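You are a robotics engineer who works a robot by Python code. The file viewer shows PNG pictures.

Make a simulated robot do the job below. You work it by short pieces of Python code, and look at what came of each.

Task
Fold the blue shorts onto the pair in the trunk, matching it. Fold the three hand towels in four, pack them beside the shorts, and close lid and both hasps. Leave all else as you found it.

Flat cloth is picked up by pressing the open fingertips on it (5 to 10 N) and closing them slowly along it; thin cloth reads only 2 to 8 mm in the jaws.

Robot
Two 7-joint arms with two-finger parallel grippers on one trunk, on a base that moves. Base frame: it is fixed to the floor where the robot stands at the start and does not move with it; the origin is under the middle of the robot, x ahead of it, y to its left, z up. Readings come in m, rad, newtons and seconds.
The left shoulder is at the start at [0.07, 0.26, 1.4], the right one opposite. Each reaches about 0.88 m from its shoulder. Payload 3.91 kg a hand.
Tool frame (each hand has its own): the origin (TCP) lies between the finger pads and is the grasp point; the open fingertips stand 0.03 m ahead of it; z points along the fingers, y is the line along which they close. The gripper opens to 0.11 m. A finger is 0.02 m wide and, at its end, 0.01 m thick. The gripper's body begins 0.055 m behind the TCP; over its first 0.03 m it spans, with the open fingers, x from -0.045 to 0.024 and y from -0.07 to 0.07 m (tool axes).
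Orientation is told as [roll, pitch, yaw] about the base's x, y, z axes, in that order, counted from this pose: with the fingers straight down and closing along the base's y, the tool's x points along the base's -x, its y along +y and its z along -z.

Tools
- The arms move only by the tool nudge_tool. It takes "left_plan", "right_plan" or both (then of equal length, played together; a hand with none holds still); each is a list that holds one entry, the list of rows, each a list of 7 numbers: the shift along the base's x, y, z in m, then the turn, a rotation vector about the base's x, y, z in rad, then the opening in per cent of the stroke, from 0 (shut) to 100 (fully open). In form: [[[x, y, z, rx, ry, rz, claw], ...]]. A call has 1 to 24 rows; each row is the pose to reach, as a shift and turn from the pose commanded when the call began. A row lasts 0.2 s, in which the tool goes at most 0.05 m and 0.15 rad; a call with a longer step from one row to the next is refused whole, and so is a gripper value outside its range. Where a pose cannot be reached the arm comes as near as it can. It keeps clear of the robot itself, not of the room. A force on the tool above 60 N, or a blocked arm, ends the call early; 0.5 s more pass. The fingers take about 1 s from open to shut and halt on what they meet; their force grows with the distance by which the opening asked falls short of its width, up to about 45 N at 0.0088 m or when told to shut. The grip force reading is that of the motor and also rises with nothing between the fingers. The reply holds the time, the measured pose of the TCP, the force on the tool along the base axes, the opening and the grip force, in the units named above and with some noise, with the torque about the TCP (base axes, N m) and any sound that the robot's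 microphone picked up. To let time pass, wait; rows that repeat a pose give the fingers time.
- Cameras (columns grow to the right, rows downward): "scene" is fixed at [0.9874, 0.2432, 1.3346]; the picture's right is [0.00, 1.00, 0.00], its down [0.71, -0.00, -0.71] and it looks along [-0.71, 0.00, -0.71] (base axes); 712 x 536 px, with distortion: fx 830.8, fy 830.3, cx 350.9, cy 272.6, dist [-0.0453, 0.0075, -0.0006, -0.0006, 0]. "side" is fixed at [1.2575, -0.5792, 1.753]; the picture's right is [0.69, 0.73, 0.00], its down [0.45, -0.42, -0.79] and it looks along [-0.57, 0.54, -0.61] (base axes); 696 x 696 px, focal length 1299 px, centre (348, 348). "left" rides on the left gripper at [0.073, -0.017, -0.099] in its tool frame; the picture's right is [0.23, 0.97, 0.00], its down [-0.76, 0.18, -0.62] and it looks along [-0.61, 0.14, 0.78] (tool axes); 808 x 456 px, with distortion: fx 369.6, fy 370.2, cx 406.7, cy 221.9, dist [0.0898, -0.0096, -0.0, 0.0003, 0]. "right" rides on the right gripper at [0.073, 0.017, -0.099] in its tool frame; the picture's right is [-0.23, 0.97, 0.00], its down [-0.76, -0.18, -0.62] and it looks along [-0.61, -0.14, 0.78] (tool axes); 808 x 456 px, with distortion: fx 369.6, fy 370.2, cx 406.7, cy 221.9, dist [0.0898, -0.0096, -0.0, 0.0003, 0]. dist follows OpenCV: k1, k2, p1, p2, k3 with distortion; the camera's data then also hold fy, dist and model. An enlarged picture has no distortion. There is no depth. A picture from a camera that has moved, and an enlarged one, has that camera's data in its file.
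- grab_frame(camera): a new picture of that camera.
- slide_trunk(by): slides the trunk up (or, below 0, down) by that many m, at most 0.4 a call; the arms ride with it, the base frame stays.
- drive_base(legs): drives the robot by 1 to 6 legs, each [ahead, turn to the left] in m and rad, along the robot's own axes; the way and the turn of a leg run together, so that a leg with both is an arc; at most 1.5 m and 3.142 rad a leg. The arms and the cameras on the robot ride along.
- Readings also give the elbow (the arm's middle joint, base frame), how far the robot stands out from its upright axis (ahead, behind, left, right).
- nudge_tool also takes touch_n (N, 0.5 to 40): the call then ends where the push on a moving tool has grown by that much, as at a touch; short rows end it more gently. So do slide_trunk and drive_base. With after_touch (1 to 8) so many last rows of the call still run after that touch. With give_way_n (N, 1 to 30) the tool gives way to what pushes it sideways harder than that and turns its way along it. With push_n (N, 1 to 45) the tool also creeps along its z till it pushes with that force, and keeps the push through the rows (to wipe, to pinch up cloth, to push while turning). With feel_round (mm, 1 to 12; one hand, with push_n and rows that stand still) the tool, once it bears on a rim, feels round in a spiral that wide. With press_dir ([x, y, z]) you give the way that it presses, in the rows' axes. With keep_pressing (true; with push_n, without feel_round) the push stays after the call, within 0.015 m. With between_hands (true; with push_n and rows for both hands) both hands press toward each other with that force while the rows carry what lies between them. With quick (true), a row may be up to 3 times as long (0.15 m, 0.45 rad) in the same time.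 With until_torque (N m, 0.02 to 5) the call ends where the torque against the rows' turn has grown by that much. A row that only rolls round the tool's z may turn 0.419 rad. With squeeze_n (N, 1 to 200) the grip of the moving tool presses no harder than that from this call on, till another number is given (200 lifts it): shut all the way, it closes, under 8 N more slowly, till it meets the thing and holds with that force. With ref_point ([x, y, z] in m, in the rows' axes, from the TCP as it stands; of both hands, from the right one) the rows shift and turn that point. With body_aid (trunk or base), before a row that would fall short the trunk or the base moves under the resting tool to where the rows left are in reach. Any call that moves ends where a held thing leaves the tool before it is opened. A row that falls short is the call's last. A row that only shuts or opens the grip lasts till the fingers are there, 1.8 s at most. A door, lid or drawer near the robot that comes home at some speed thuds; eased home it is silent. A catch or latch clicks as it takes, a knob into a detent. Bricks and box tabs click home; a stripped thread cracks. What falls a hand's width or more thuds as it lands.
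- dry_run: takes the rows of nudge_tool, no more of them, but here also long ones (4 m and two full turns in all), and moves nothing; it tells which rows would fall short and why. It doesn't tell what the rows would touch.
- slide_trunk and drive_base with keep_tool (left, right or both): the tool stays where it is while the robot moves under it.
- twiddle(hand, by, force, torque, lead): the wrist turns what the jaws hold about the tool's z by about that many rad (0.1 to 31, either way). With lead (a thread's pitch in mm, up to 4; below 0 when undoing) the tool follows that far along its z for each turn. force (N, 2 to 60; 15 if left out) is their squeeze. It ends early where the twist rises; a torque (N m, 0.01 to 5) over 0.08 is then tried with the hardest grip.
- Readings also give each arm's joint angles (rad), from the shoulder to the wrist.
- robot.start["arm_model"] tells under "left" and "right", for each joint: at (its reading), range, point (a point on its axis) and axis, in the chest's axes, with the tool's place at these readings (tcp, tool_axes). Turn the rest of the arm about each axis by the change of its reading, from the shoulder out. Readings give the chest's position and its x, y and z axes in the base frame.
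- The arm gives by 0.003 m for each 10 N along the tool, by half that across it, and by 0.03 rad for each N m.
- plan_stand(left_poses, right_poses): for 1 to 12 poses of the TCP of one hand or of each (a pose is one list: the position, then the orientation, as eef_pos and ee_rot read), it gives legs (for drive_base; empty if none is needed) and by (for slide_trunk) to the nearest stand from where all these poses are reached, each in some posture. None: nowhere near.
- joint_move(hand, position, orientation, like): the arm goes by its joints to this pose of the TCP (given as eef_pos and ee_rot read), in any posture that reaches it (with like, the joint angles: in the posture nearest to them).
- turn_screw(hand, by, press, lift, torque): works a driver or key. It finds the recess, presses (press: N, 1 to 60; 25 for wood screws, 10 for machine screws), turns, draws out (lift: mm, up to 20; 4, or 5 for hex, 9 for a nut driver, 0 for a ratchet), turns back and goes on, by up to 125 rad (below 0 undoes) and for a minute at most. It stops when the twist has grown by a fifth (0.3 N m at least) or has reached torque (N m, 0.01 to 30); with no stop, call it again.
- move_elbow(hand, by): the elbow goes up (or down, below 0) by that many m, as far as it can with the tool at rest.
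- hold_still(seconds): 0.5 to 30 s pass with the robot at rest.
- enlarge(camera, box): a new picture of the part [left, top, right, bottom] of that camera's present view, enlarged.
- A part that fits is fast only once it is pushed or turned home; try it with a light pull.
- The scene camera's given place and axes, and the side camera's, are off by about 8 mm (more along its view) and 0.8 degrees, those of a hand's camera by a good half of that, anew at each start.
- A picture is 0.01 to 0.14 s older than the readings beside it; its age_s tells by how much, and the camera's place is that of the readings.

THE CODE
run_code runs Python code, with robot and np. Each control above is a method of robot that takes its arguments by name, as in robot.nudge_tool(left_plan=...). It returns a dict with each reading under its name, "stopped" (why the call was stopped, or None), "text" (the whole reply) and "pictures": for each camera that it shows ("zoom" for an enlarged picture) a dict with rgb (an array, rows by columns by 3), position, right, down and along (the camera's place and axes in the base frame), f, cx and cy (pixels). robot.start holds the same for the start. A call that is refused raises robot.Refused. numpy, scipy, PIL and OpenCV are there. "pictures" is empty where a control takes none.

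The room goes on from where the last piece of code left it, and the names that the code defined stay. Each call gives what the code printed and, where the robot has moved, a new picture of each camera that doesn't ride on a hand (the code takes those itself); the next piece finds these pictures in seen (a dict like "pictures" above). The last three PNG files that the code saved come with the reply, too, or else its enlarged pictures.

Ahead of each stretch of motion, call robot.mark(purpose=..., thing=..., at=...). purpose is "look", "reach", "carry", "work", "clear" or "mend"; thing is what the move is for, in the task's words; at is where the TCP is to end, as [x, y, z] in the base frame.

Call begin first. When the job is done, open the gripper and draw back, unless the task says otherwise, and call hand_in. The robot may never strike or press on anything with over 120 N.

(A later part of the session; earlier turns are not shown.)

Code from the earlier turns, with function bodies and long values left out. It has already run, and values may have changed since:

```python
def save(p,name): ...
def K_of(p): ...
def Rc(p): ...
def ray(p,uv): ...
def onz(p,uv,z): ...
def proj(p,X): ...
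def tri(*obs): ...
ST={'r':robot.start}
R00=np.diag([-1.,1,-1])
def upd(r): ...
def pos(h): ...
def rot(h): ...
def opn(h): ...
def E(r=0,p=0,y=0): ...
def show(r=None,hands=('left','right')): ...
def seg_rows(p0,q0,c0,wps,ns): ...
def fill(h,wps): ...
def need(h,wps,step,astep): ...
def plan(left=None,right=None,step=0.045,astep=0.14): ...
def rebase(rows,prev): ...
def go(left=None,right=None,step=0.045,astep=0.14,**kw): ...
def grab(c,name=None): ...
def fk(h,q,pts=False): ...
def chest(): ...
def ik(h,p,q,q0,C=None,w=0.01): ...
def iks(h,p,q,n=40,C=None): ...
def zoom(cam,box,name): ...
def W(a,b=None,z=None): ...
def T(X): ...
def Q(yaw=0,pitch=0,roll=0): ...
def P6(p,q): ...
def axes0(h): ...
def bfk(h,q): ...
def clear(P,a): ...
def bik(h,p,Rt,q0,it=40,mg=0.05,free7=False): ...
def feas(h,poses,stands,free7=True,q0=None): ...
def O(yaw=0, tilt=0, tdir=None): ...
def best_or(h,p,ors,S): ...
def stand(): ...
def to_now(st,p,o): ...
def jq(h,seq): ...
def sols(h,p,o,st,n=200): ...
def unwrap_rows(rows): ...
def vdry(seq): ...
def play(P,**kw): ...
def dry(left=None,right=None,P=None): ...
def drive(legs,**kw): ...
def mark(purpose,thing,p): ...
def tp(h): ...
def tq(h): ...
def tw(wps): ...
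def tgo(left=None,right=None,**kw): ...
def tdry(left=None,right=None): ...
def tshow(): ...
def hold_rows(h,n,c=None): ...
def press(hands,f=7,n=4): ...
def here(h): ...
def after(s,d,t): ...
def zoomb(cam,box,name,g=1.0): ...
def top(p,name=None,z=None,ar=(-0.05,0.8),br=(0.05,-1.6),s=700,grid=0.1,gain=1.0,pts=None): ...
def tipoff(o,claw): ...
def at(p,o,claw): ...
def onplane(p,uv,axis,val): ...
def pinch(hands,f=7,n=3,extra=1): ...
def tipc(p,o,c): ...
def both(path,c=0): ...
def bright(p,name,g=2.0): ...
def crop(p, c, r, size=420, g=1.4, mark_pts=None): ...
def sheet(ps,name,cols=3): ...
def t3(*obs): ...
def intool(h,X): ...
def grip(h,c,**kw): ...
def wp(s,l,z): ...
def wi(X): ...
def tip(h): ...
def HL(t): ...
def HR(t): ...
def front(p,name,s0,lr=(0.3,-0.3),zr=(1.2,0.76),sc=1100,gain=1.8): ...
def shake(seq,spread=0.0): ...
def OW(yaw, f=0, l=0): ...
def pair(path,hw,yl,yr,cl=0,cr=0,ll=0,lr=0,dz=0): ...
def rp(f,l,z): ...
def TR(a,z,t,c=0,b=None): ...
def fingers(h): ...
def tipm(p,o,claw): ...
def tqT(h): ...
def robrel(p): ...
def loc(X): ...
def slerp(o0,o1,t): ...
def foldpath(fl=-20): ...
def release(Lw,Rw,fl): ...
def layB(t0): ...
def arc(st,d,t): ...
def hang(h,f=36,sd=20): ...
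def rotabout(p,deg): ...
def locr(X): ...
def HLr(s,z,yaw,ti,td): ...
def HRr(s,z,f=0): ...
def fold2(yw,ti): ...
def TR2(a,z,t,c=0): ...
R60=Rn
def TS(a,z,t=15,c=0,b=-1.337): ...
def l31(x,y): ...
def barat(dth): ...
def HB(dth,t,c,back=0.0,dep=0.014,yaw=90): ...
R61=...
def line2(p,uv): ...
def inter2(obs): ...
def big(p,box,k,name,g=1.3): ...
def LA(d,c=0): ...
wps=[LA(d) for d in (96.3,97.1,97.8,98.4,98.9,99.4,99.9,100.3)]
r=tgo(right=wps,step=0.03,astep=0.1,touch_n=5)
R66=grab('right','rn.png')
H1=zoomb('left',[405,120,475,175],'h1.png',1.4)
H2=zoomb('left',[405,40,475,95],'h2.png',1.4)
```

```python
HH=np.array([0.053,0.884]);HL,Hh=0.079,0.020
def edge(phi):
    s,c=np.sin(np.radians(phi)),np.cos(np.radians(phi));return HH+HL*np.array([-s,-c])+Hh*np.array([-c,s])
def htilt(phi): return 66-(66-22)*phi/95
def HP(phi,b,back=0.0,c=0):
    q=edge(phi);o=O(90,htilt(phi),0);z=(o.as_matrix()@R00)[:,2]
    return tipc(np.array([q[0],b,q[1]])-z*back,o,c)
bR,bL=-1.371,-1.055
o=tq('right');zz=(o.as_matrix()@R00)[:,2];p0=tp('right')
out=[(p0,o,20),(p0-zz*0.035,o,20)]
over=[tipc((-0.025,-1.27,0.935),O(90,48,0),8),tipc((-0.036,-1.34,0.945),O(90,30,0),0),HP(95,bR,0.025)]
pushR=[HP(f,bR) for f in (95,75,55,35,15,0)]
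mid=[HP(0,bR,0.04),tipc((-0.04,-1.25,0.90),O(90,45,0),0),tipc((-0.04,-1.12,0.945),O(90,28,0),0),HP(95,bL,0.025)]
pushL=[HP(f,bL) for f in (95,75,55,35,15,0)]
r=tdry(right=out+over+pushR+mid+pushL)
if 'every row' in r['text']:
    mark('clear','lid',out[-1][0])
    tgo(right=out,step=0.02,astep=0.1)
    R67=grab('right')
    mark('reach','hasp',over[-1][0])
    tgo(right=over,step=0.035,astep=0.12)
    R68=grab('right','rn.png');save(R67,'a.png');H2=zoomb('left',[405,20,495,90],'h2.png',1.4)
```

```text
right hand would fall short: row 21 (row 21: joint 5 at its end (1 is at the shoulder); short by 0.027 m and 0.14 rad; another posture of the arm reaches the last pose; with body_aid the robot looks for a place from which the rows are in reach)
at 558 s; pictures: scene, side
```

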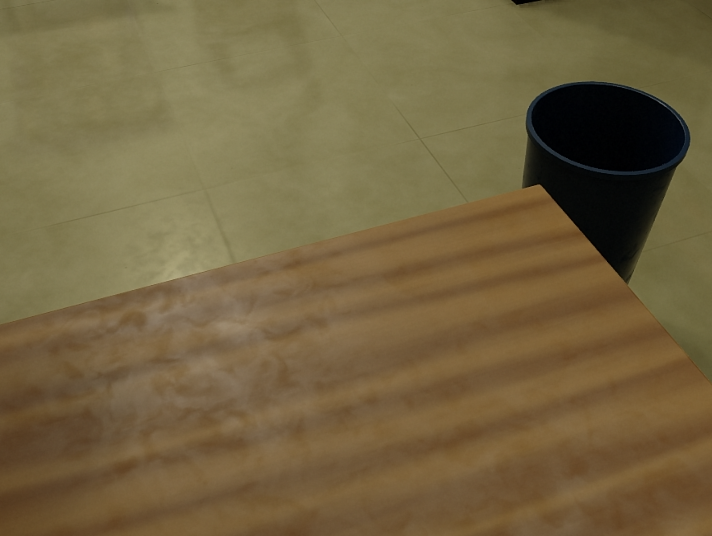

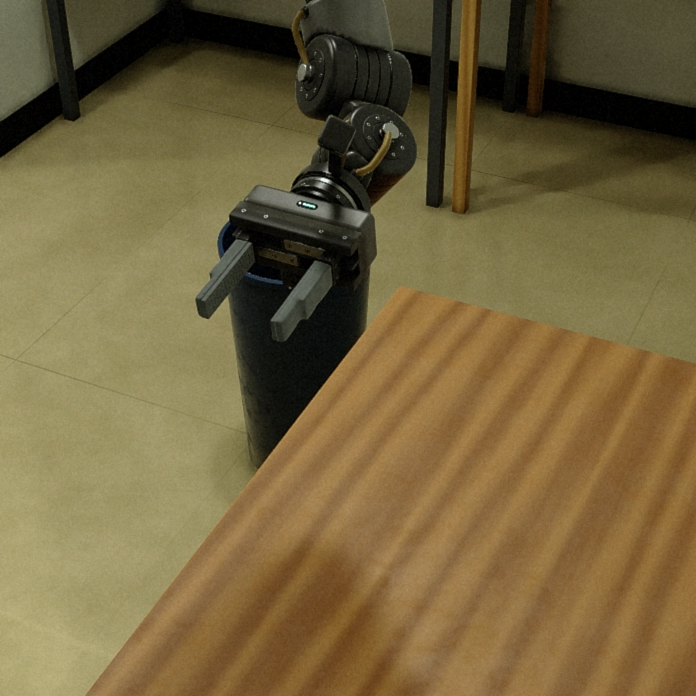

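```python
def HP(phi,b,back=0.0,c=0,t1=66,psi=0,t0=22):
    q=edge(phi);o=O(90+psi,t1-(t1-t0)*phi/95,psi);z=(o.as_matrix()@R00)[:,2]
    return tipc(np.array([q[0],b,q[1]])-z*back,o,c)
for t1,psi in [(58,0),(52,0),(62,10),(62,-10),(60,-20)]:
    pushL=[HP(f,bL,0,0,t1,psi) for f in (95,75,55,35,15,0,-5)]
    print(t1,psi,end=' ');r=tdry(right=out+over+pushR+mid+pushL)
```

```text
58 0 right hand would fall short: row 20 (row 20: joint 5 at its end (1 is at the shoulder); short by 0.027 m and 0.122 rad; another posture of the arm reaches the last pose; with body_aid the robot looks for a place from which the rows are in reach)
52 0 right hand would fall short: row 20 (row 20: joint 5 at its end (1 is at the shoulder); short by 0.025 m and 0.087 rad; another posture of the arm reaches the last pose; with body_aid the robot looks for a place from which the rows are in reach)
62 10 right hand would fall short: row 19, 20, 21, 22, 23, 24 (row 19: joint 5 at its end (1 is at the shoulder); short by 0.017 m and 0.122 rad; another posture of the arm reaches the last pose; with body_aid the robot looks for a place from which the rows are in reach)
62 -10 right hand would fall short: row 20, 21, 22 (row 20: joint 3 at its end (1 is at the shoulder); short by 0.017 m and 0.087 rad; another posture of the arm reaches the last pose; with body_aid the robot looks for a place from which the rows are in reach)
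60 -20 every row is in reach
at 558 s; pictures: scene, side
```

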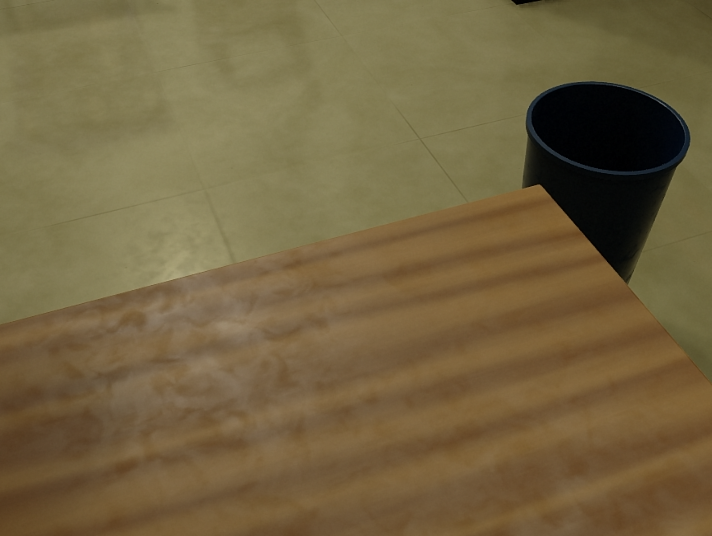

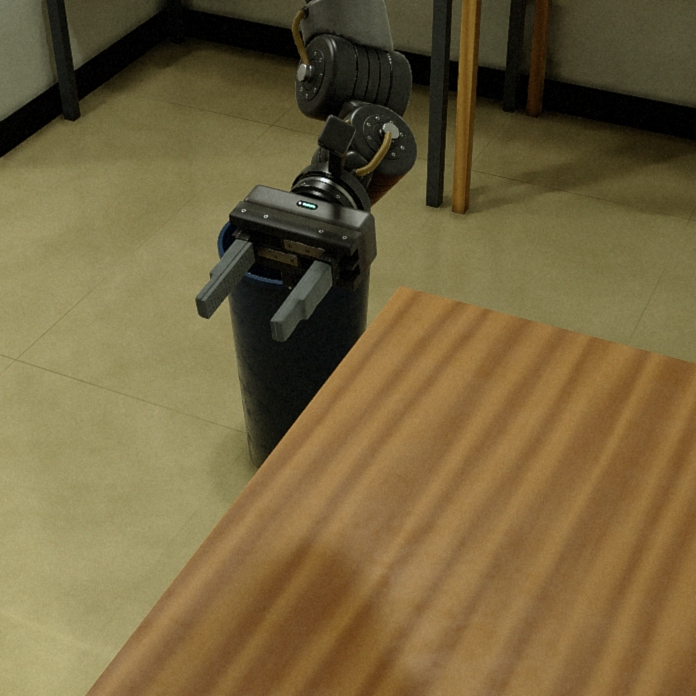

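```python
r=tdry(right=out+over+pushR+[HP(-5,bR)])
if 'every row' in r['text']:
    mark('clear','lid',out[-1][0])
    tgo(right=out,step=0.02,astep=0.1)
    R67=grab('right')
    mark('reach','hasp',over[-1][0])
    tgo(right=over,step=0.035,astep=0.12)
    R68=grab('right','rn.png');save(R67,'a.png');H2b=zoomb('left',[405,20,495,90],'h2.png',1.4)
```

```text
every row is in reach
t 559.6 stand [ -0.289  -0.79  -11.017   1.42 ]
  left [ 0.127  -0.595   1.1695] z [-0.03 -0.99 -0.14] y [-1.    0.03 -0.  ] F [ 0.5 -0.1  0.1] open 0.0558 grip 0.2 q [ 1.37  1.38 -2.16  2.1   0.15  0.66 -2.23]
  right [-0.0238 -1.2139  0.9032] z [ 0.94 -0.   -0.34] y [-0.34 -0.   -0.94] F [ 0.3 -1.1 -0.5] open 0.022 grip 0.0 q [ 0.16  0.96 -1.74  1.69  1.24 -0.17 -0.71]
t 562.0 stand [ -0.289  -0.79  -11.028   1.42 ]
  left [ 0.127  -0.5952  1.1696] z [-0.03 -0.99 -0.14] y [-1.    0.03 -0.  ] F [ 0.4  0.  -0.1] open 0.0558 grip 0.0 q [ 1.37  1.38 -2.16  2.1   0.14  0.66 -2.23]
  right [-0.045  -1.3713  0.9617] z [ 0.37 -0.   -0.93] y [-0.93  0.01 -0.37] F [ 0.3 -0.9 -0.9] open 0.0 grip 33.6 q [ 0.69  1.49 -1.54  1.92 -0.36 -0.34 -0.03]
at 562 s; pictures: scene, side, rn.png, a.png, h2.png
```

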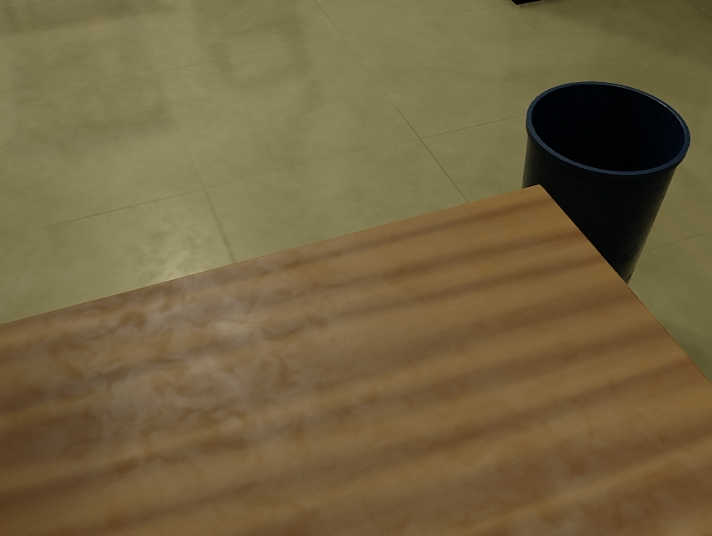

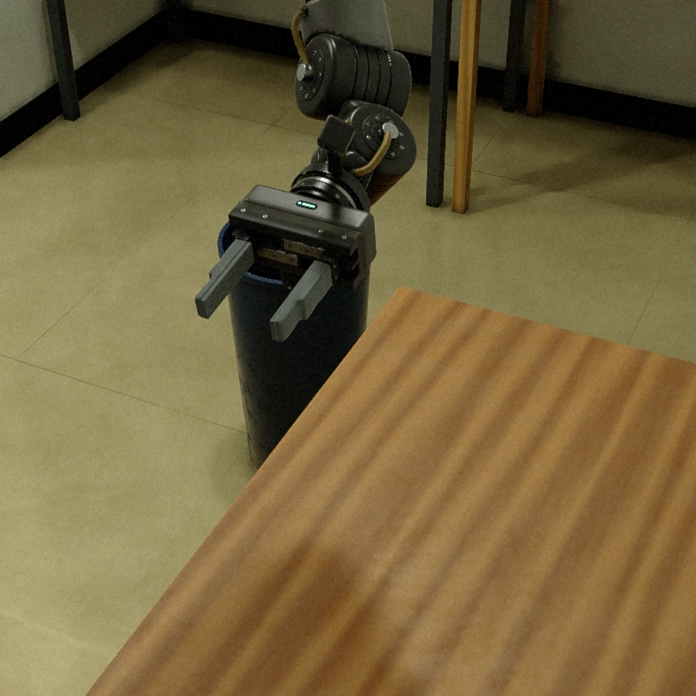

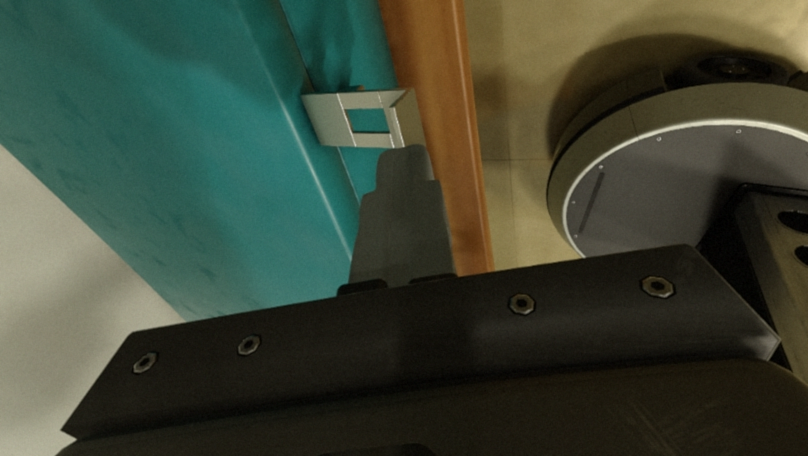

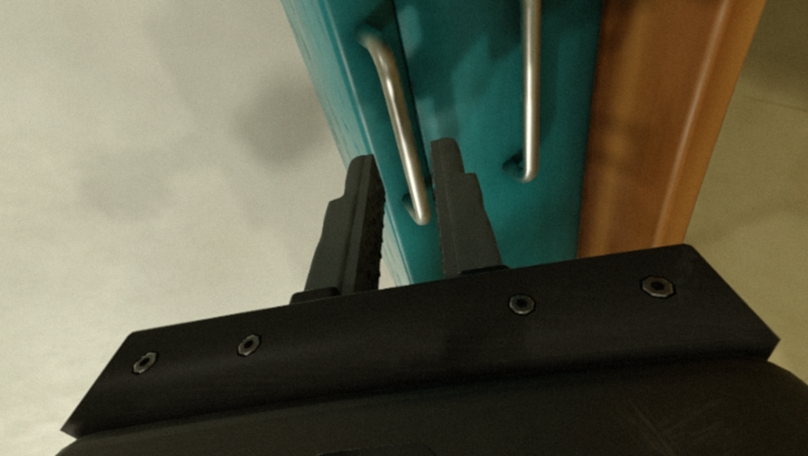

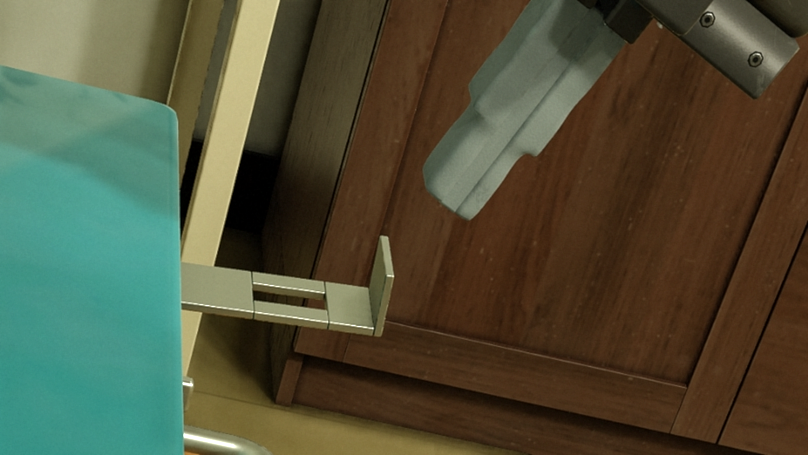

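```python
Z=zoomb('right',[280,70,450,166],'rz.png',1.4)
M=tq('right').as_matrix()@R00;c=tp('right')
print([proj(H2b,W(c+M@np.array([sx*0.01,sy*0.007,0.03]))).round(0) for sx in (1,-1) for sy in (1,0,-1)])
```

```text
[array([455., 191.]), array([439., 179.]), array([423., 167.]), array([460., 216.]), array([444., 204.]), array([428., 191.])]
at 562 s; pictures: rz.png
```

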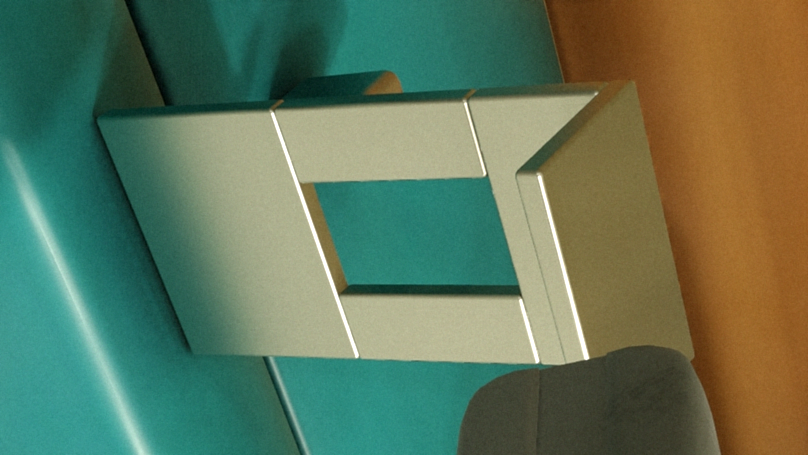

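```python
def lc(u,v): return (u-10,v-6)
P1=t3((H2b,lc(254,311)),(Z,(358,357)));P2=t3((H2b,lc(252,271)),(Z,(273,110)))
P3=t3((H2b,lc(329,322)),(Z,(539,362)));P4=t3((H2b,lc(325,282)),(Z,(466,98)))
P5=t3((H2b,lc(385,236)),(Z,(530,173)))
print('root',onplane(Z,np.array([97.,117]),1,P2[1]),onplane(Z,np.array([192.,353]),1,P1[1]))
print('tab foot',onplane(Z,np.array([598.,93]),1,P2[1]),onplane(Z,np.array([635.,82]),1,P2[1]))
print('staple low corner',onplane(Z,np.array([392.,72]),1,(P1[1]+P2[1])/2-0.003))
print('seam',inter2([(Z,(145,60)),(Z,(285,400)),(R67,(402,80)),(R66,(400,70))]))
```

```text
[ 0.0224 -1.3563  0.8871] [0.0007, 0.0007]
[ 0.0221 -1.3869  0.8873] [0.001, 0.001]
[-0.0035 -1.3564  0.8895] [0.0004, 0.0004]
[-0.0036 -1.3869  0.8896] [0.0006, 0.0006]
[-0.0197 -1.387   0.9097] [0.0008, 0.0008]
root [ 0.0476 -1.3869  0.8842] [ 0.0475 -1.3563  0.885 ]
tab foot [-0.0202 -1.3869  0.8919] [-0.0234 -1.3869  0.89  ]
staple low corner [ 0.0325 -1.3746  0.8444]
seam (array([0.0459, 0.8738]), array([-0.0004,  0.0004, -0.0017,  0.0017]))
at 562 s; pictures: none, as the robot has not moved
```

```python
HH=np.array([0.0475,0.883]);HL,Hh=0.0695,0.020;bR=-1.3716
wps=[HP(95.5,bR,0.008)]+[HP(f,bR) for f in (93,84,72,60,48,36,27,22)]
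r=tdry(right=wps+[HP(10,bR),HP(-5,bR)])
if 'every row' in r['text']:
    mark('work','hasp',HP(0,bR)[0])
    r=tgo(right=wps,step=0.022,astep=0.12)
    print([l for l in r['text'].split('\n') if 'sound' in l.lower() or 'click' in l.lower()])
    Z=zoomb('right',[260,40,540,198],'rz.png',1.4);H2b=zoomb('left',[405,40,495,110],'h2.png',1.4)
```

```text
every row is in reach
t 564.2 stand [ -0.289  -0.79  -11.023   1.419]
  left [ 0.127  -0.5952  1.1696] z [-0.03 -0.99 -0.14] y [-1.    0.03 -0.  ] F [ 0.9 -0.   0. ] open 0.0558 grip 0.0 q [ 1.37  1.39 -2.16  2.1   0.14  0.66 -2.23]
  right [-0.0219 -1.372   0.8432] z [ 0.82  0.   -0.57] y [-0.57 -0.01 -0.82] F [ 0.  -1.1 -0.4] open 0.0 grip 33.9 q [ 0.26  1.1  -1.68  1.31  0.79 -0.02 -0.23]
[]
at 564 s; pictures: scene, side, rz.png, h2.png
```

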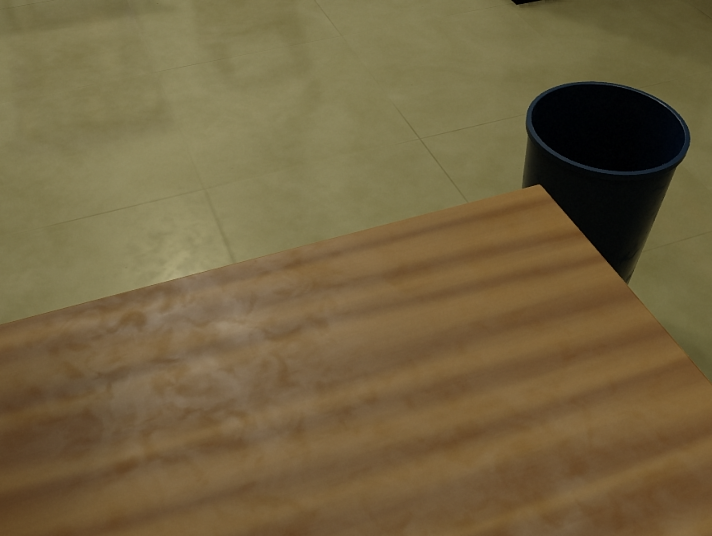

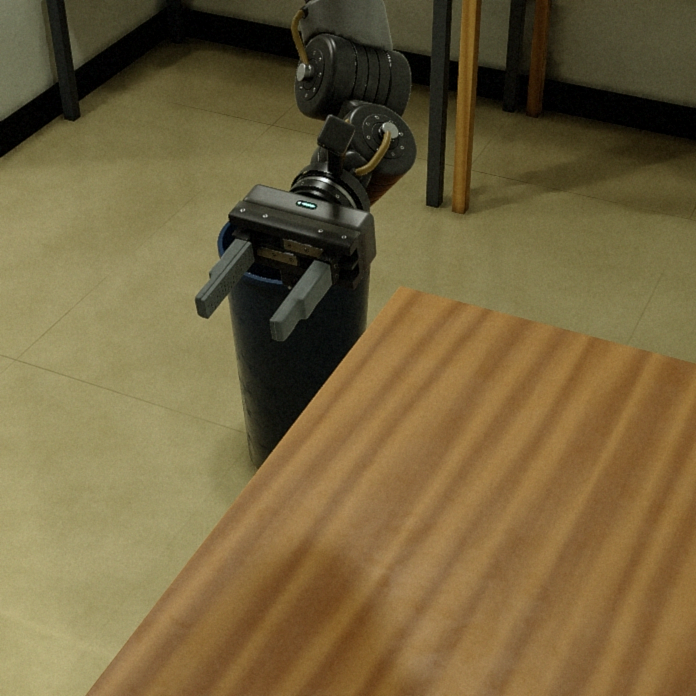

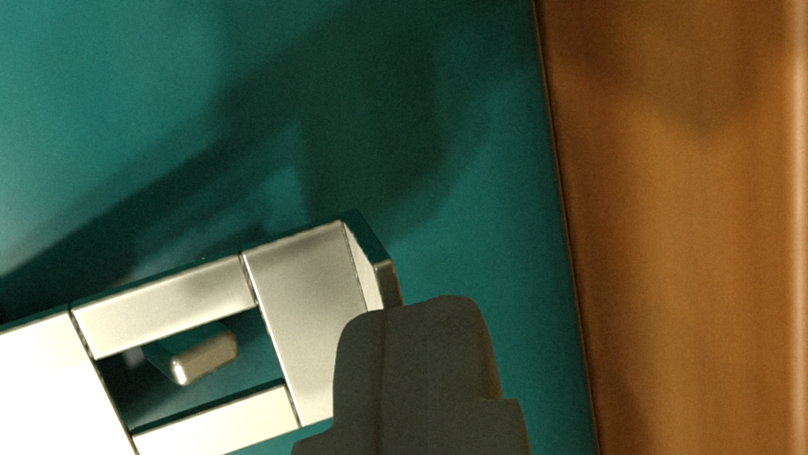

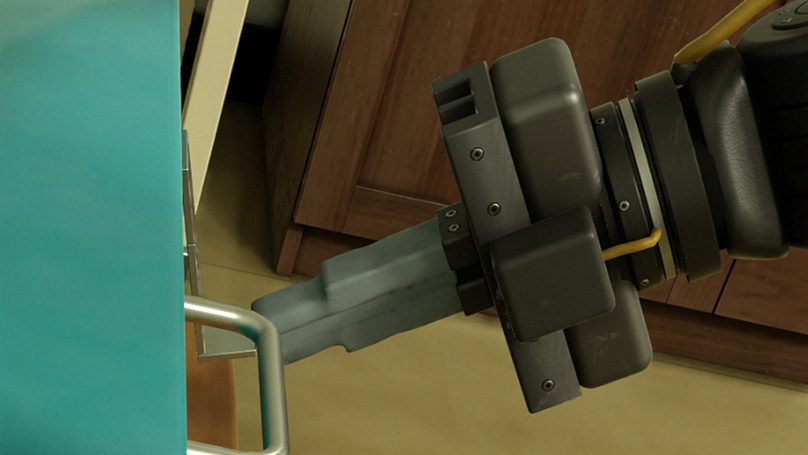

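```python
wps=[HP(f,bR) for f in (18,14,10,7,4,2,0,-2,-4,-6)]
r=tgo(right=wps,step=0.022,astep=0.12,touch_n=9)
print(r['text'][:300]);print([l for l in r['text'].split('\n') if 'sound' in l.lower() or 'click' in l.lower() or 'hear' in l.lower()]);print(tip('right'))
Z=zoomb('right',[220,60,500,218],'rz.png',1.2);H2b=zoomb('left',[405,40,495,110],'h2.png',1.4)
```

```text
STOP: stopped in row 9 (right hand): the force on the tool changed by as much as was asked; the commanded pose now lies on the row's line, as far along as the tool got
t 566.5 stand [ -0.289  -0.79  -11.01    1.419]
  left [ 0.1265 -0.5949  1.1696] z [-0.03 -0.99 -0.14] y [-1.    0.03 -0.  ] F [ 0.7  0.1 -0.2] open 0.0558 grip 0.0 q [ 1.37  1.39 -2.16  2.1   0.14  0.66 -2.23]
  right [-0.0039 -1.3711  0.8267] z [ 0.92  0.   -0.4 ] y [-0.4  -0.   -0.92] F [-2.6 -1.  -0.5] open 0.0 grip 33.1 q [ 0.17  0.9  -1.58  0.97  0.99  0.13 -0.14]
clock: 566.5
left_eef_pos: [0.6051, -0.0589, 1.1696]
left_ee_rot: [-0.007, 1.428, 1.908]
left_ft_force: [0.6, 0.3, -0.2]
left_ft_torque: [0.0, 0.0, -0.12]
left_opening: 0.0558
left_finger_force: 0.0
left_joint angles: [1.37, 1.386, -2.157, 2.098, 0.143, 0.665, -2.227]
left_elbow: [0.335, 0.254, 1.38
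[]
[ 0.0237 -1.371   0.8148]
at 567 s; pictures: scene, side, rz.png, h2.png
```

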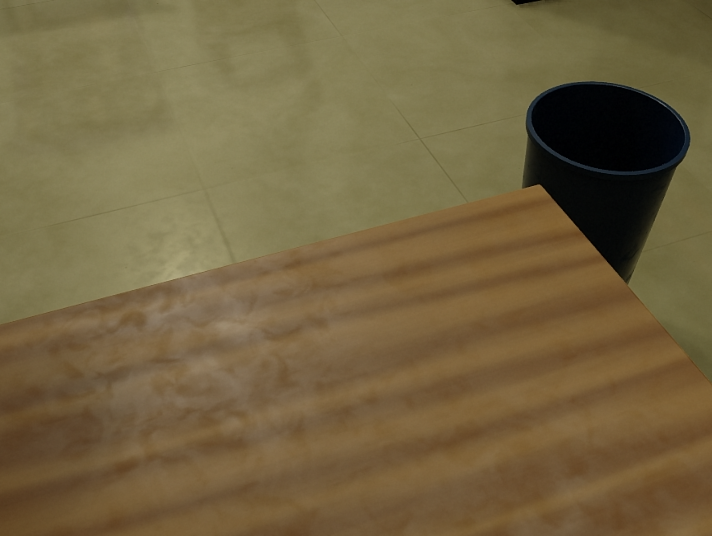

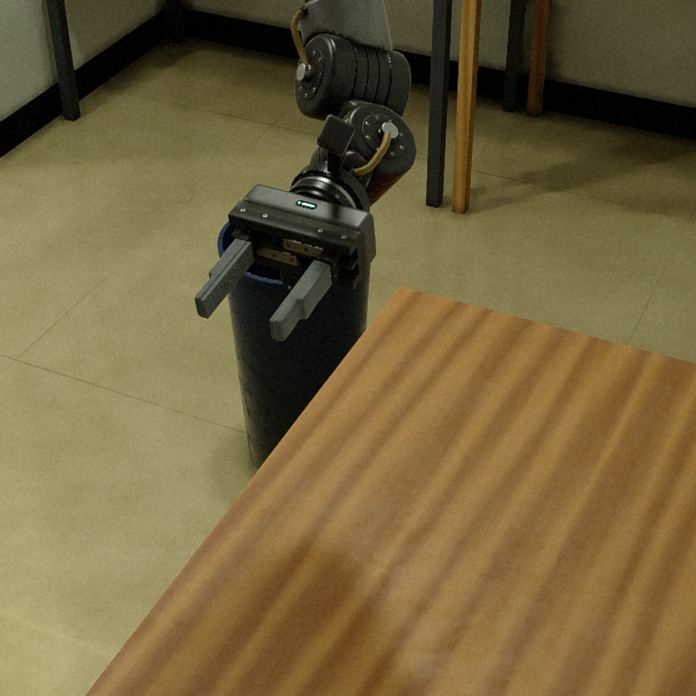

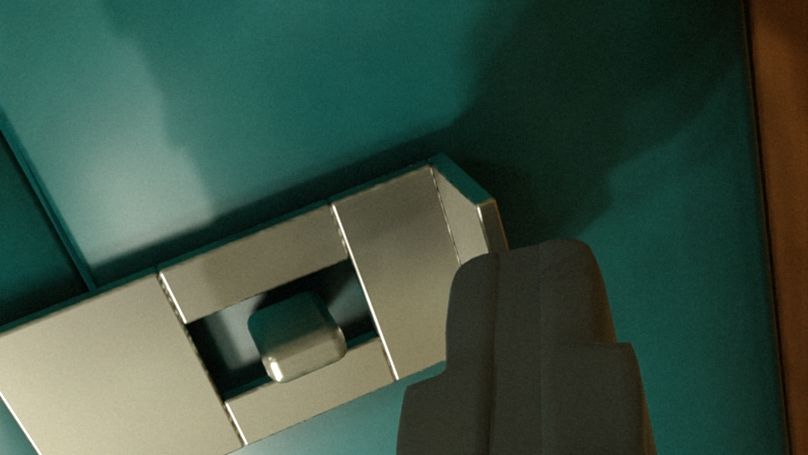

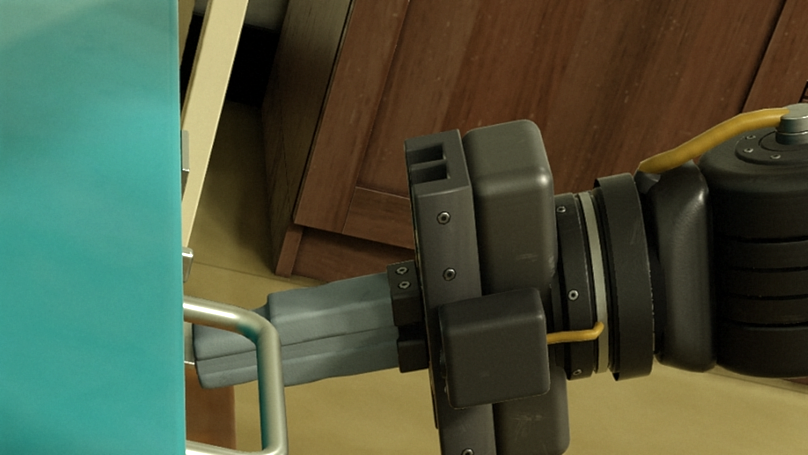

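```python
print(r['text'][r['text'].find('right_eef_pos'):]);print([k for k in r.keys()])
for nm,uv in [('slot start',(160,274)),('slot end',(333,206)),('tab foot',(433,167)),('tab edge',(487,203))]: print(nm,onplane(Z,np.array(uv,float),1,-1.3869))
for nm,uv in [('slot start',(245,442)),('slot end',(398,379))]: print(nm,onplane(Z,np.array(uv,float),1,-1.3563))
print('staple tip',onplane(Z,np.array([268.,358]),1,-1.3746),onplane(Z,np.array([338.,328]),1,-1.3746))
print('staple root',onplane(Z,np.array([250.,320]),1,-1.3746),onplane(Z,np.array([314.,291]),1,-1.3746))
print('wall foot',onplane(Z,np.array([760.,150]),2,0.760))
```

```text
right_eef_pos: [0.7642, -0.8297, 0.8267]
right_ee_rot: [-1.164, 0.002, 1.944]
right_ft_force: [-2.1, -1.9, -0.5]
right_ft_torque: [0.06, 0.0, 0.12]
right_opening: 0.0
right_finger_force: 33.1
right_joint angles: [0.166, 0.904, -1.58, 0.974, 0.99, 0.134, -0.136]
right_elbow: [0.494, -0.901, 1.164]
right joints allow a turn about the tool's z of: [5.76, -3.316]
trunk travel left (down, up): [-0.929, 0.011]
robot x, y, heading: [0.2887, -0.3918, 0.179]
stands out: [0.42, 0.28, 0.7, 0.64]
chest position: [0.288, -0.3913, 1.4192]
chest axes: [[0.9842, 0.1769, 0.0004], [-0.1769, 0.9842, -0.0002], [-0.0004, 0.0001, 1.0]]
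stopped in row 9 (right hand): the force on the tool changed by as much as was asked; the commanded pose now lies on the row's line, as far along as the tool got
['stopped', 'text', 'clock', 'left_eef_pos', 'left_ee_rot', 'left_ft_force', 'left_ft_torque', 'left_opening', 'left_finger_force', 'left_joint angles', 'left_elbow', 'right_eef_pos', 'right_ee_rot', 'right_ft_force', 'right_ft_torque', 'right_opening', 'right_finger_force', 'right_joint angles', 'right_elbow', "right joints allow a turn about the tool's z of", 'trunk travel left (down, up)', 'robot x, y, heading', 'stands out', 'chest position', 'chest axes', 'stopped in row 9 (right hand)', 'pictures']
slot start [ 0.0447 -1.3869  0.8583]
slot end [ 0.0446 -1.3869  0.8332]
tab foot [ 0.0445 -1.3869  0.818 ]
tab edge [ 0.0267 -1.3869  0.8165]
slot start [ 0.0468 -1.3563  0.8583]
slot end [ 0.0461 -1.3563  0.833 ]
staple tip [ 0.0341 -1.3746  0.8499] [ 0.0344 -1.3746  0.8396]
staple root [ 0.0471 -1.3746  0.85  ] [ 0.048  -1.3746  0.8398]
wall foot [ 0.055  -1.3643  0.76  ]
at 567 s; pictures: none, as the robot has not moved
```

```python
bL=-1.056
def routeL(t0,t1,psi):
    return [HP(0,bR,0.03),tipc((-0.03,-1.27,0.875),O(90+psi*0.4,52,psi*0.4),0),tipc((-0.04,-1.13,0.935),O(90+psi*0.9,t0+8,psi*0.9),0),HP(95.5,bL,0.025,0,t1,psi,t0)]
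for t0,t1,psi in [(22,66,0),(30,62,0),(35,60,0),(25,62,-12),(30,62,-15),(25,62,-20)]:
    pushL=[HP(f,bL,0,0,t1,psi,t0) for f in (95,84,72,60,48,36,24,12,0,-5)]
    print(t0,t1,psi,end=' ');r=tdry(right=routeL(t0,t1,psi)+pushL)
```

```text
22 66 0 right hand would fall short: row 10 (row 10: joint 5 at its end (1 is at the shoulder); short by 0.013 m and 0.07 rad; another posture of the arm reaches the last pose; with body_aid the robot looks for a place from which the rows are in reach)
30 62 0 every row is in reach
35 60 0 every row is in reach
25 62 -12 right hand would fall short: row 9, 10 (row 9: the arm would meet the robot's body; short by 0.035 m and 0.07 rad; another posture of the arm reaches the last pose; with body_aid the robot looks for a place from which the rows are in reach)
30 62 -15 every row is in reach
25 62 -20 right hand would fall short: row 8, 9, 10 (row 8: the arm would meet the robot's body; short by 0.005 m and 0.017 rad; another posture of the arm reaches the last pose; with body_aid the robot looks for a place from which the rows are in reach)
at 567 s; pictures: scene, side
```

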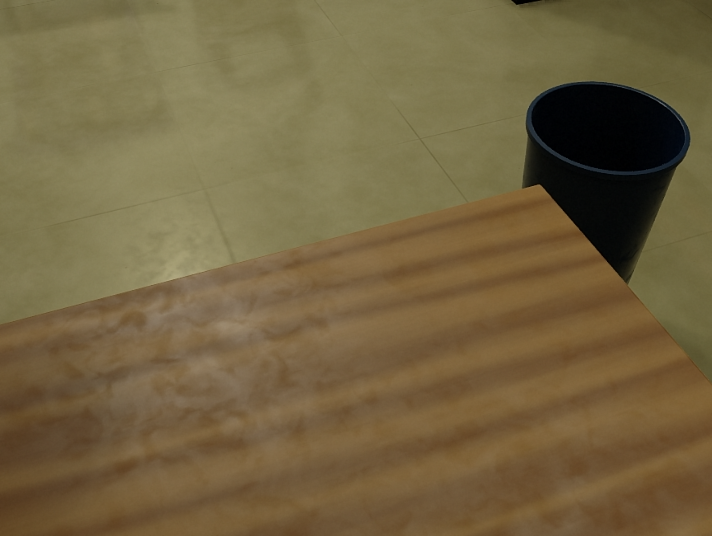

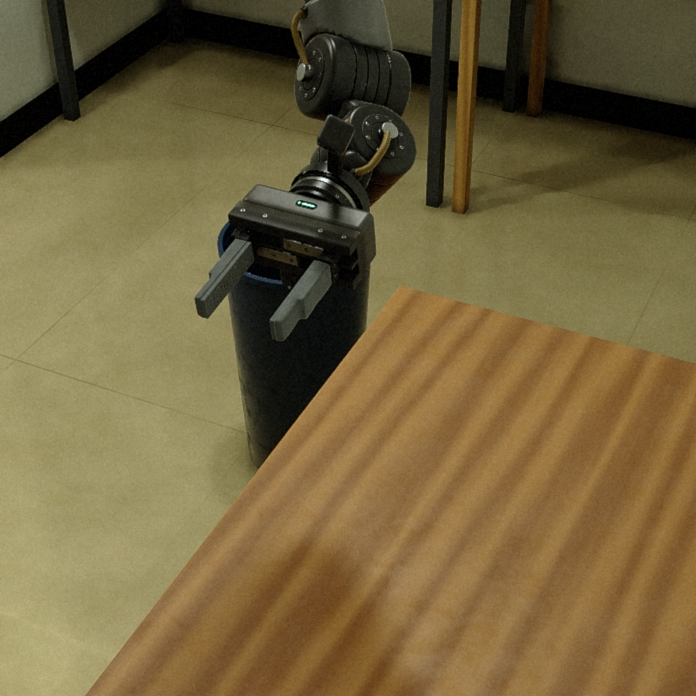

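```python
t0,t1=34,60
rt=routeL(t0,t1,0)
pushL=[HP(f,bL,0,0,t1,0,t0) for f in (95,84,72,60,48,36,24,12,0,-5)]
r=tdry(right=rt+pushL)
if 'every row' in r['text']:
    mark('reach','hasp',rt[-1][0])
    tgo(right=rt,step=0.04,astep=0.12)
    Z=zoomb('right',[270,60,470,173],'rz.png',1.4);H1b=zoomb('left',[405,100,505,175],'h1.png',1.4);H2b=zoomb('left',[405,40,495,110],'h2.png',1.4)
    r=tdry(right=pushL)
```

```text
every row is in reach
t 569.0 stand [ -0.29   -0.789 -11.016   1.419]
  left [ 0.1263 -0.5935  1.1693] z [-0.03 -0.99 -0.14] y [-1.    0.03 -0.  ] F [ 0.3  0.3 -0.2] open 0.0558 grip 0.0 q [ 1.37  1.39 -2.16  2.1   0.14  0.66 -2.23]
  right [-0.0497 -1.0548  0.956 ] z [ 0.56 -0.   -0.83] y [-0.83  0.01 -0.56] F [ 0.5 -0.7 -0.6] open 0.0 grip 33.7 q [-0.07  0.64 -1.31  2.37  1.4  -1.1  -1.82]
every row is in reach
at 569 s; pictures: scene, side, rz.png, h1.png, h2.png
```

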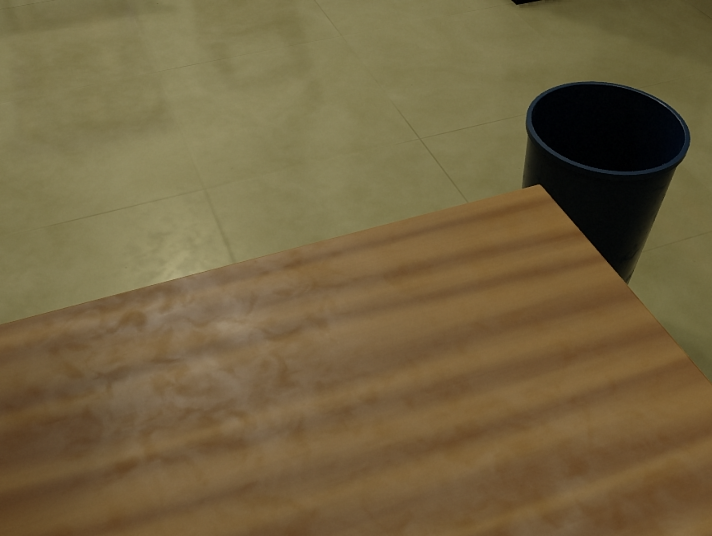

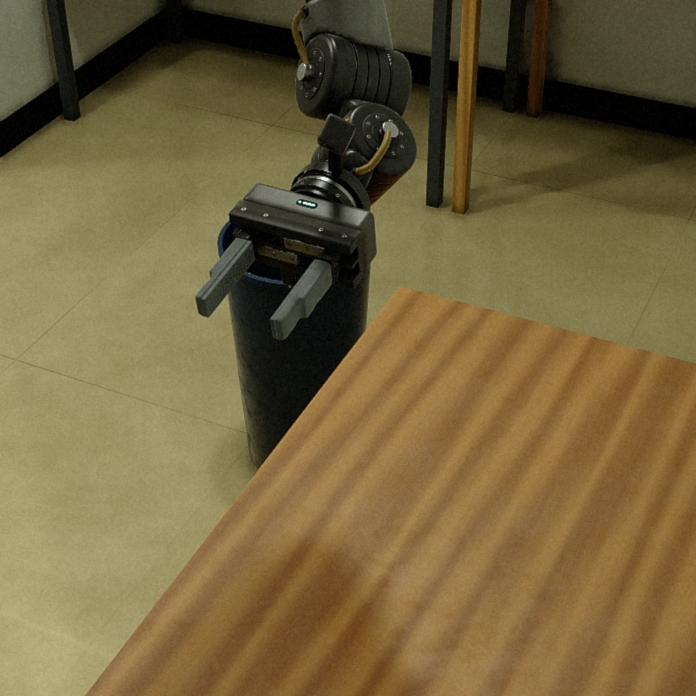

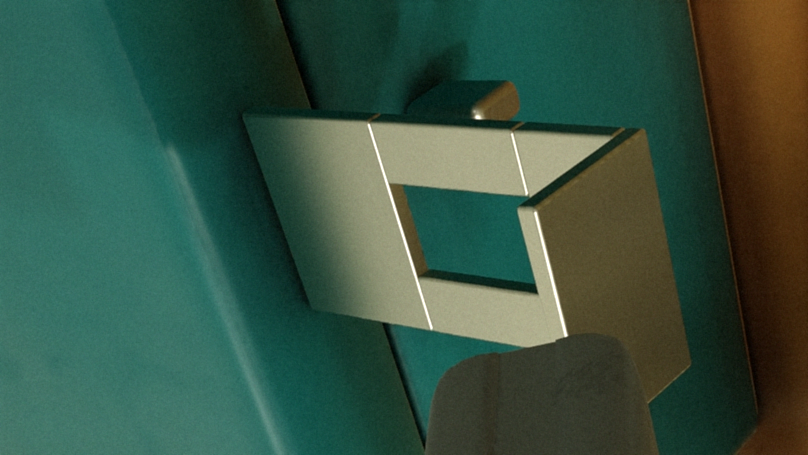

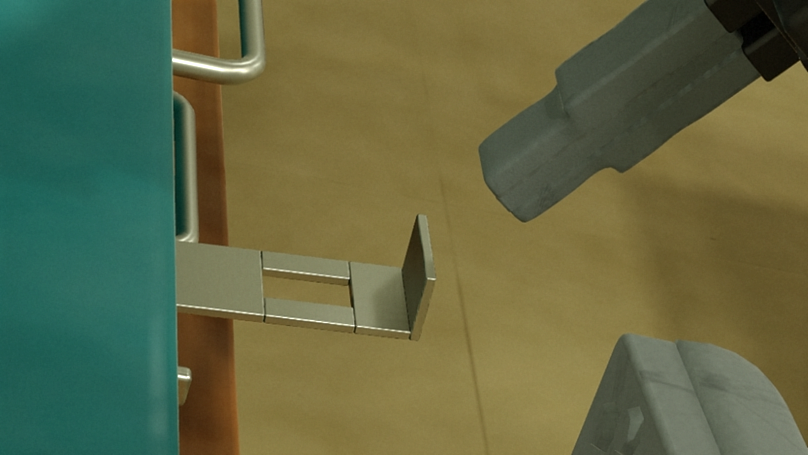

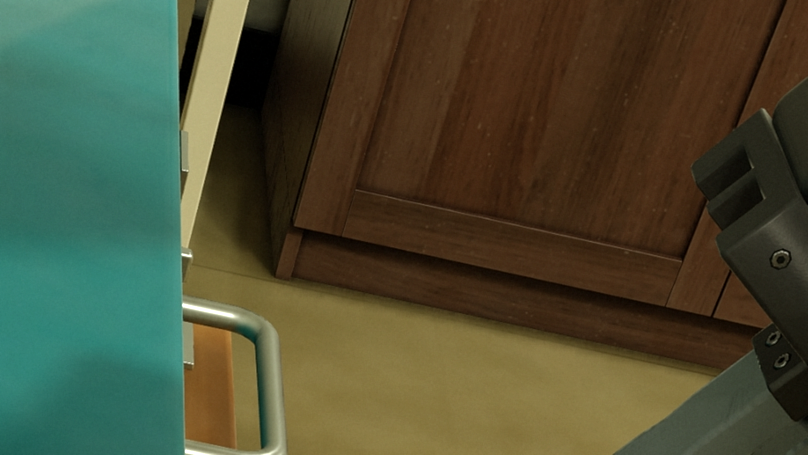

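```python
e=t3((H1b,(421-10,216-6)),(Z,(528,207)));s=t3((H1b,(265-10,314-6)),(Z,(432,329)));s2=t3((H1b,(261-10,251-6)),(Z,(370,121)))
print(edge(95.5),T(np.array(ST['r']['right_elbow'])))
bL=(s[1]+s2[1])/2
if abs(e[0]-edge(95.5)[0])<0.004 and abs(e[2]-edge(95.5)[1])<0.004 and abs(bL+1.056)<0.008:
    def HL_(f,back=0): return HP(f,bL,back,0,t1,0,t0)
    wps=[HL_(95.5,0.008)]+[HL_(f) for f in (93,84,72,60,48,36,27,22)]
    r=tdry(right=wps+[HL_(10),HL_(-5)])
    if 'every row' in r['text']:
        mark('work','hasp',HL_(0)[0])
        r=tgo(right=wps,step=0.022,astep=0.12);print(tip('right'),edge(22))
        Z=zoomb('right',[230,60,510,218],'rz.png',1.3);H1b=zoomb('left',[405,120,505,195],'h1.png',1.4)
```

```text
[-0.0182 -1.0684  0.9102] [0.0005, 0.0005]
[ 0.0236 -1.0378  0.8881] [0.0002, 0.0002]
[ 0.0235 -1.0681  0.8881] [0.0006, 0.0006]
[-0.0198  0.9096] [-0.322  -1.2534  1.097 ]
every row is in reach
t 571.3 stand [ -0.289  -0.79  -11.023   1.419]
  left [ 0.1271 -0.595   1.1695] z [-0.03 -0.99 -0.14] y [-1.    0.03 -0.  ] F [ 0.5 -0.2 -0.2] open 0.0558 grip 0.1 q [ 1.37  1.39 -2.16  2.1   0.14  0.66 -2.23]
  right [-0.0205 -1.0544  0.843 ] z [ 0.81  0.   -0.59] y [-0.59 -0.   -0.81] F [ 0.6 -1.3 -0.6] open 0.0 grip 33.4 q [-0.03  0.64 -1.42  1.76  0.98 -0.48 -1.07]
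[ 0.0038 -1.0544  0.8254] [0.0029 0.8261]
at 571 s; pictures: scene, side, rz.png, h1.png
```

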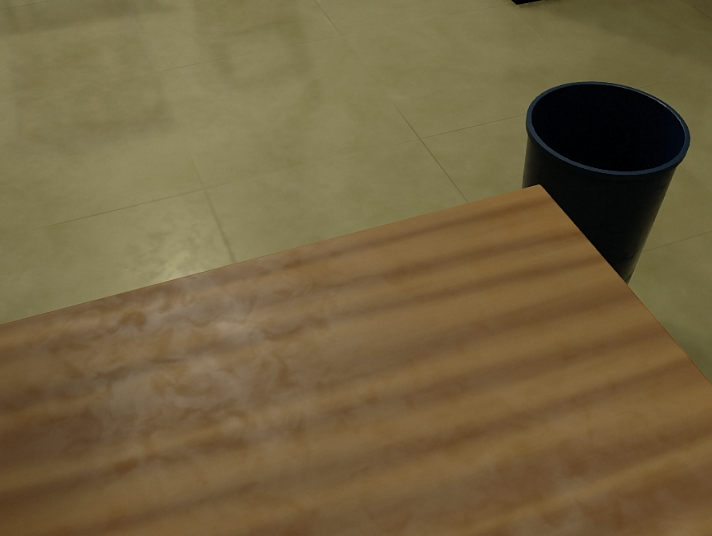

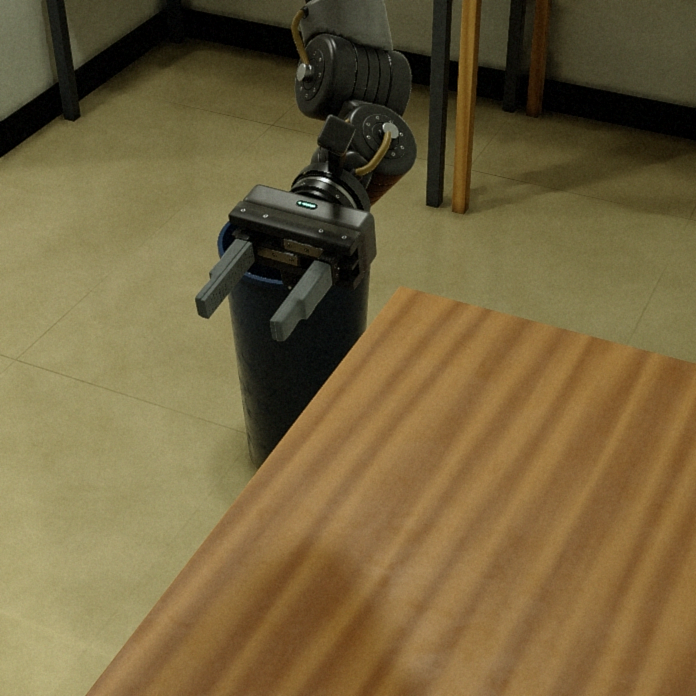

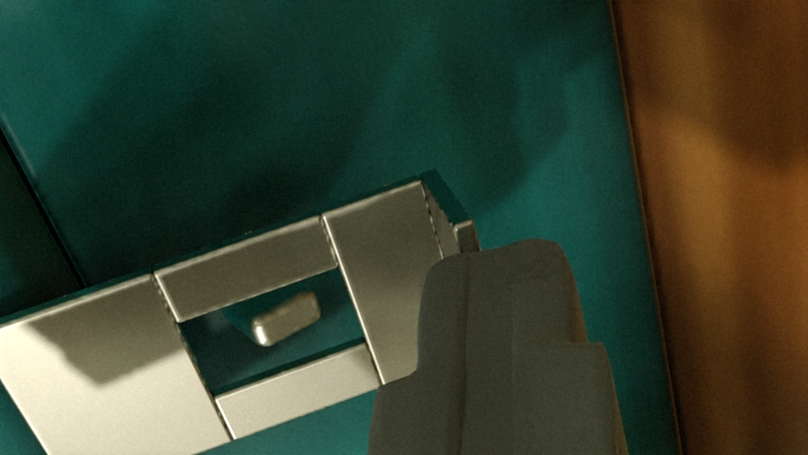

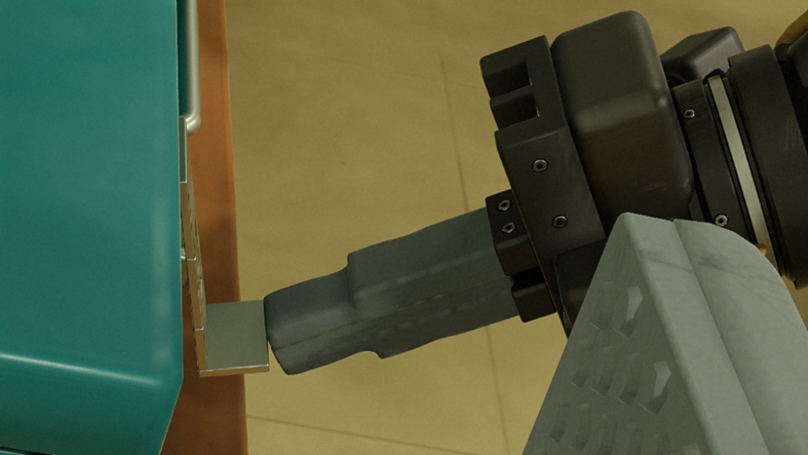

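```python
def up(w,dz): return (w[0]+np.array([0,0,dz]),w[1],w[2])
wps=[up(HL_(f),dz) for f,dz in zip((18,14,10,7,4,2,0,-2,-4,-6),(0.001,0.002,0.0025,0.0025,0.0025,0.0025,0.0025,0.0025,0.0025,0.0025))]
r=tgo(right=wps,step=0.022,astep=0.12,touch_n=9)
print(r['text'][-330:]);print(tip('right'))
Z=zoomb('right',[220,60,500,218],'rz.png',1.2);H1b=zoomb('left',[405,120,505,195],'h1.png',1.4)
```

```text
STOP: stopped in row 10 (right hand): the force on the tool changed by as much as was asked; the commanded pose now lies on the row's line, as far along as the tool got
t 573.8 stand [ -0.289  -0.79  -11.01    1.42 ]
  left [ 0.1267 -0.595   1.1696] z [-0.03 -0.99 -0.14] y [-1.    0.03 -0.  ] F [ 0.7 -0.1 -0.2] open 0.0558 grip 0.0 q [ 1.37  1.39 -2.16  2.1   0.14  0.66 -2.23]
  right [-0.0003 -1.0523  0.8313] z [ 0.87 -0.   -0.49] y [-0.49 -0.   -0.87] F [-1.7 -1.6  0.4] open 0.0 grip 33.5 q [-0.01  0.58 -1.44  1.61  1.01 -0.34 -1.01]
]
stands out: [0.42, 0.28, 0.7, 0.52]
chest position: [0.2883, -0.3914, 1.4195]
chest axes: [[0.9842, 0.1769, 0.0002], [-0.1769, 0.9842, -0.0001], [-0.0002, 0.0, 1.0]]
stopped in row 10 (right hand): the force on the tool changed by as much as was asked; the commanded pose now lies on the row's line, as far along as the tool got
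[ 0.0259 -1.0523  0.8167]
at 574 s; pictures: scene, side, rz.png, h1.png
```

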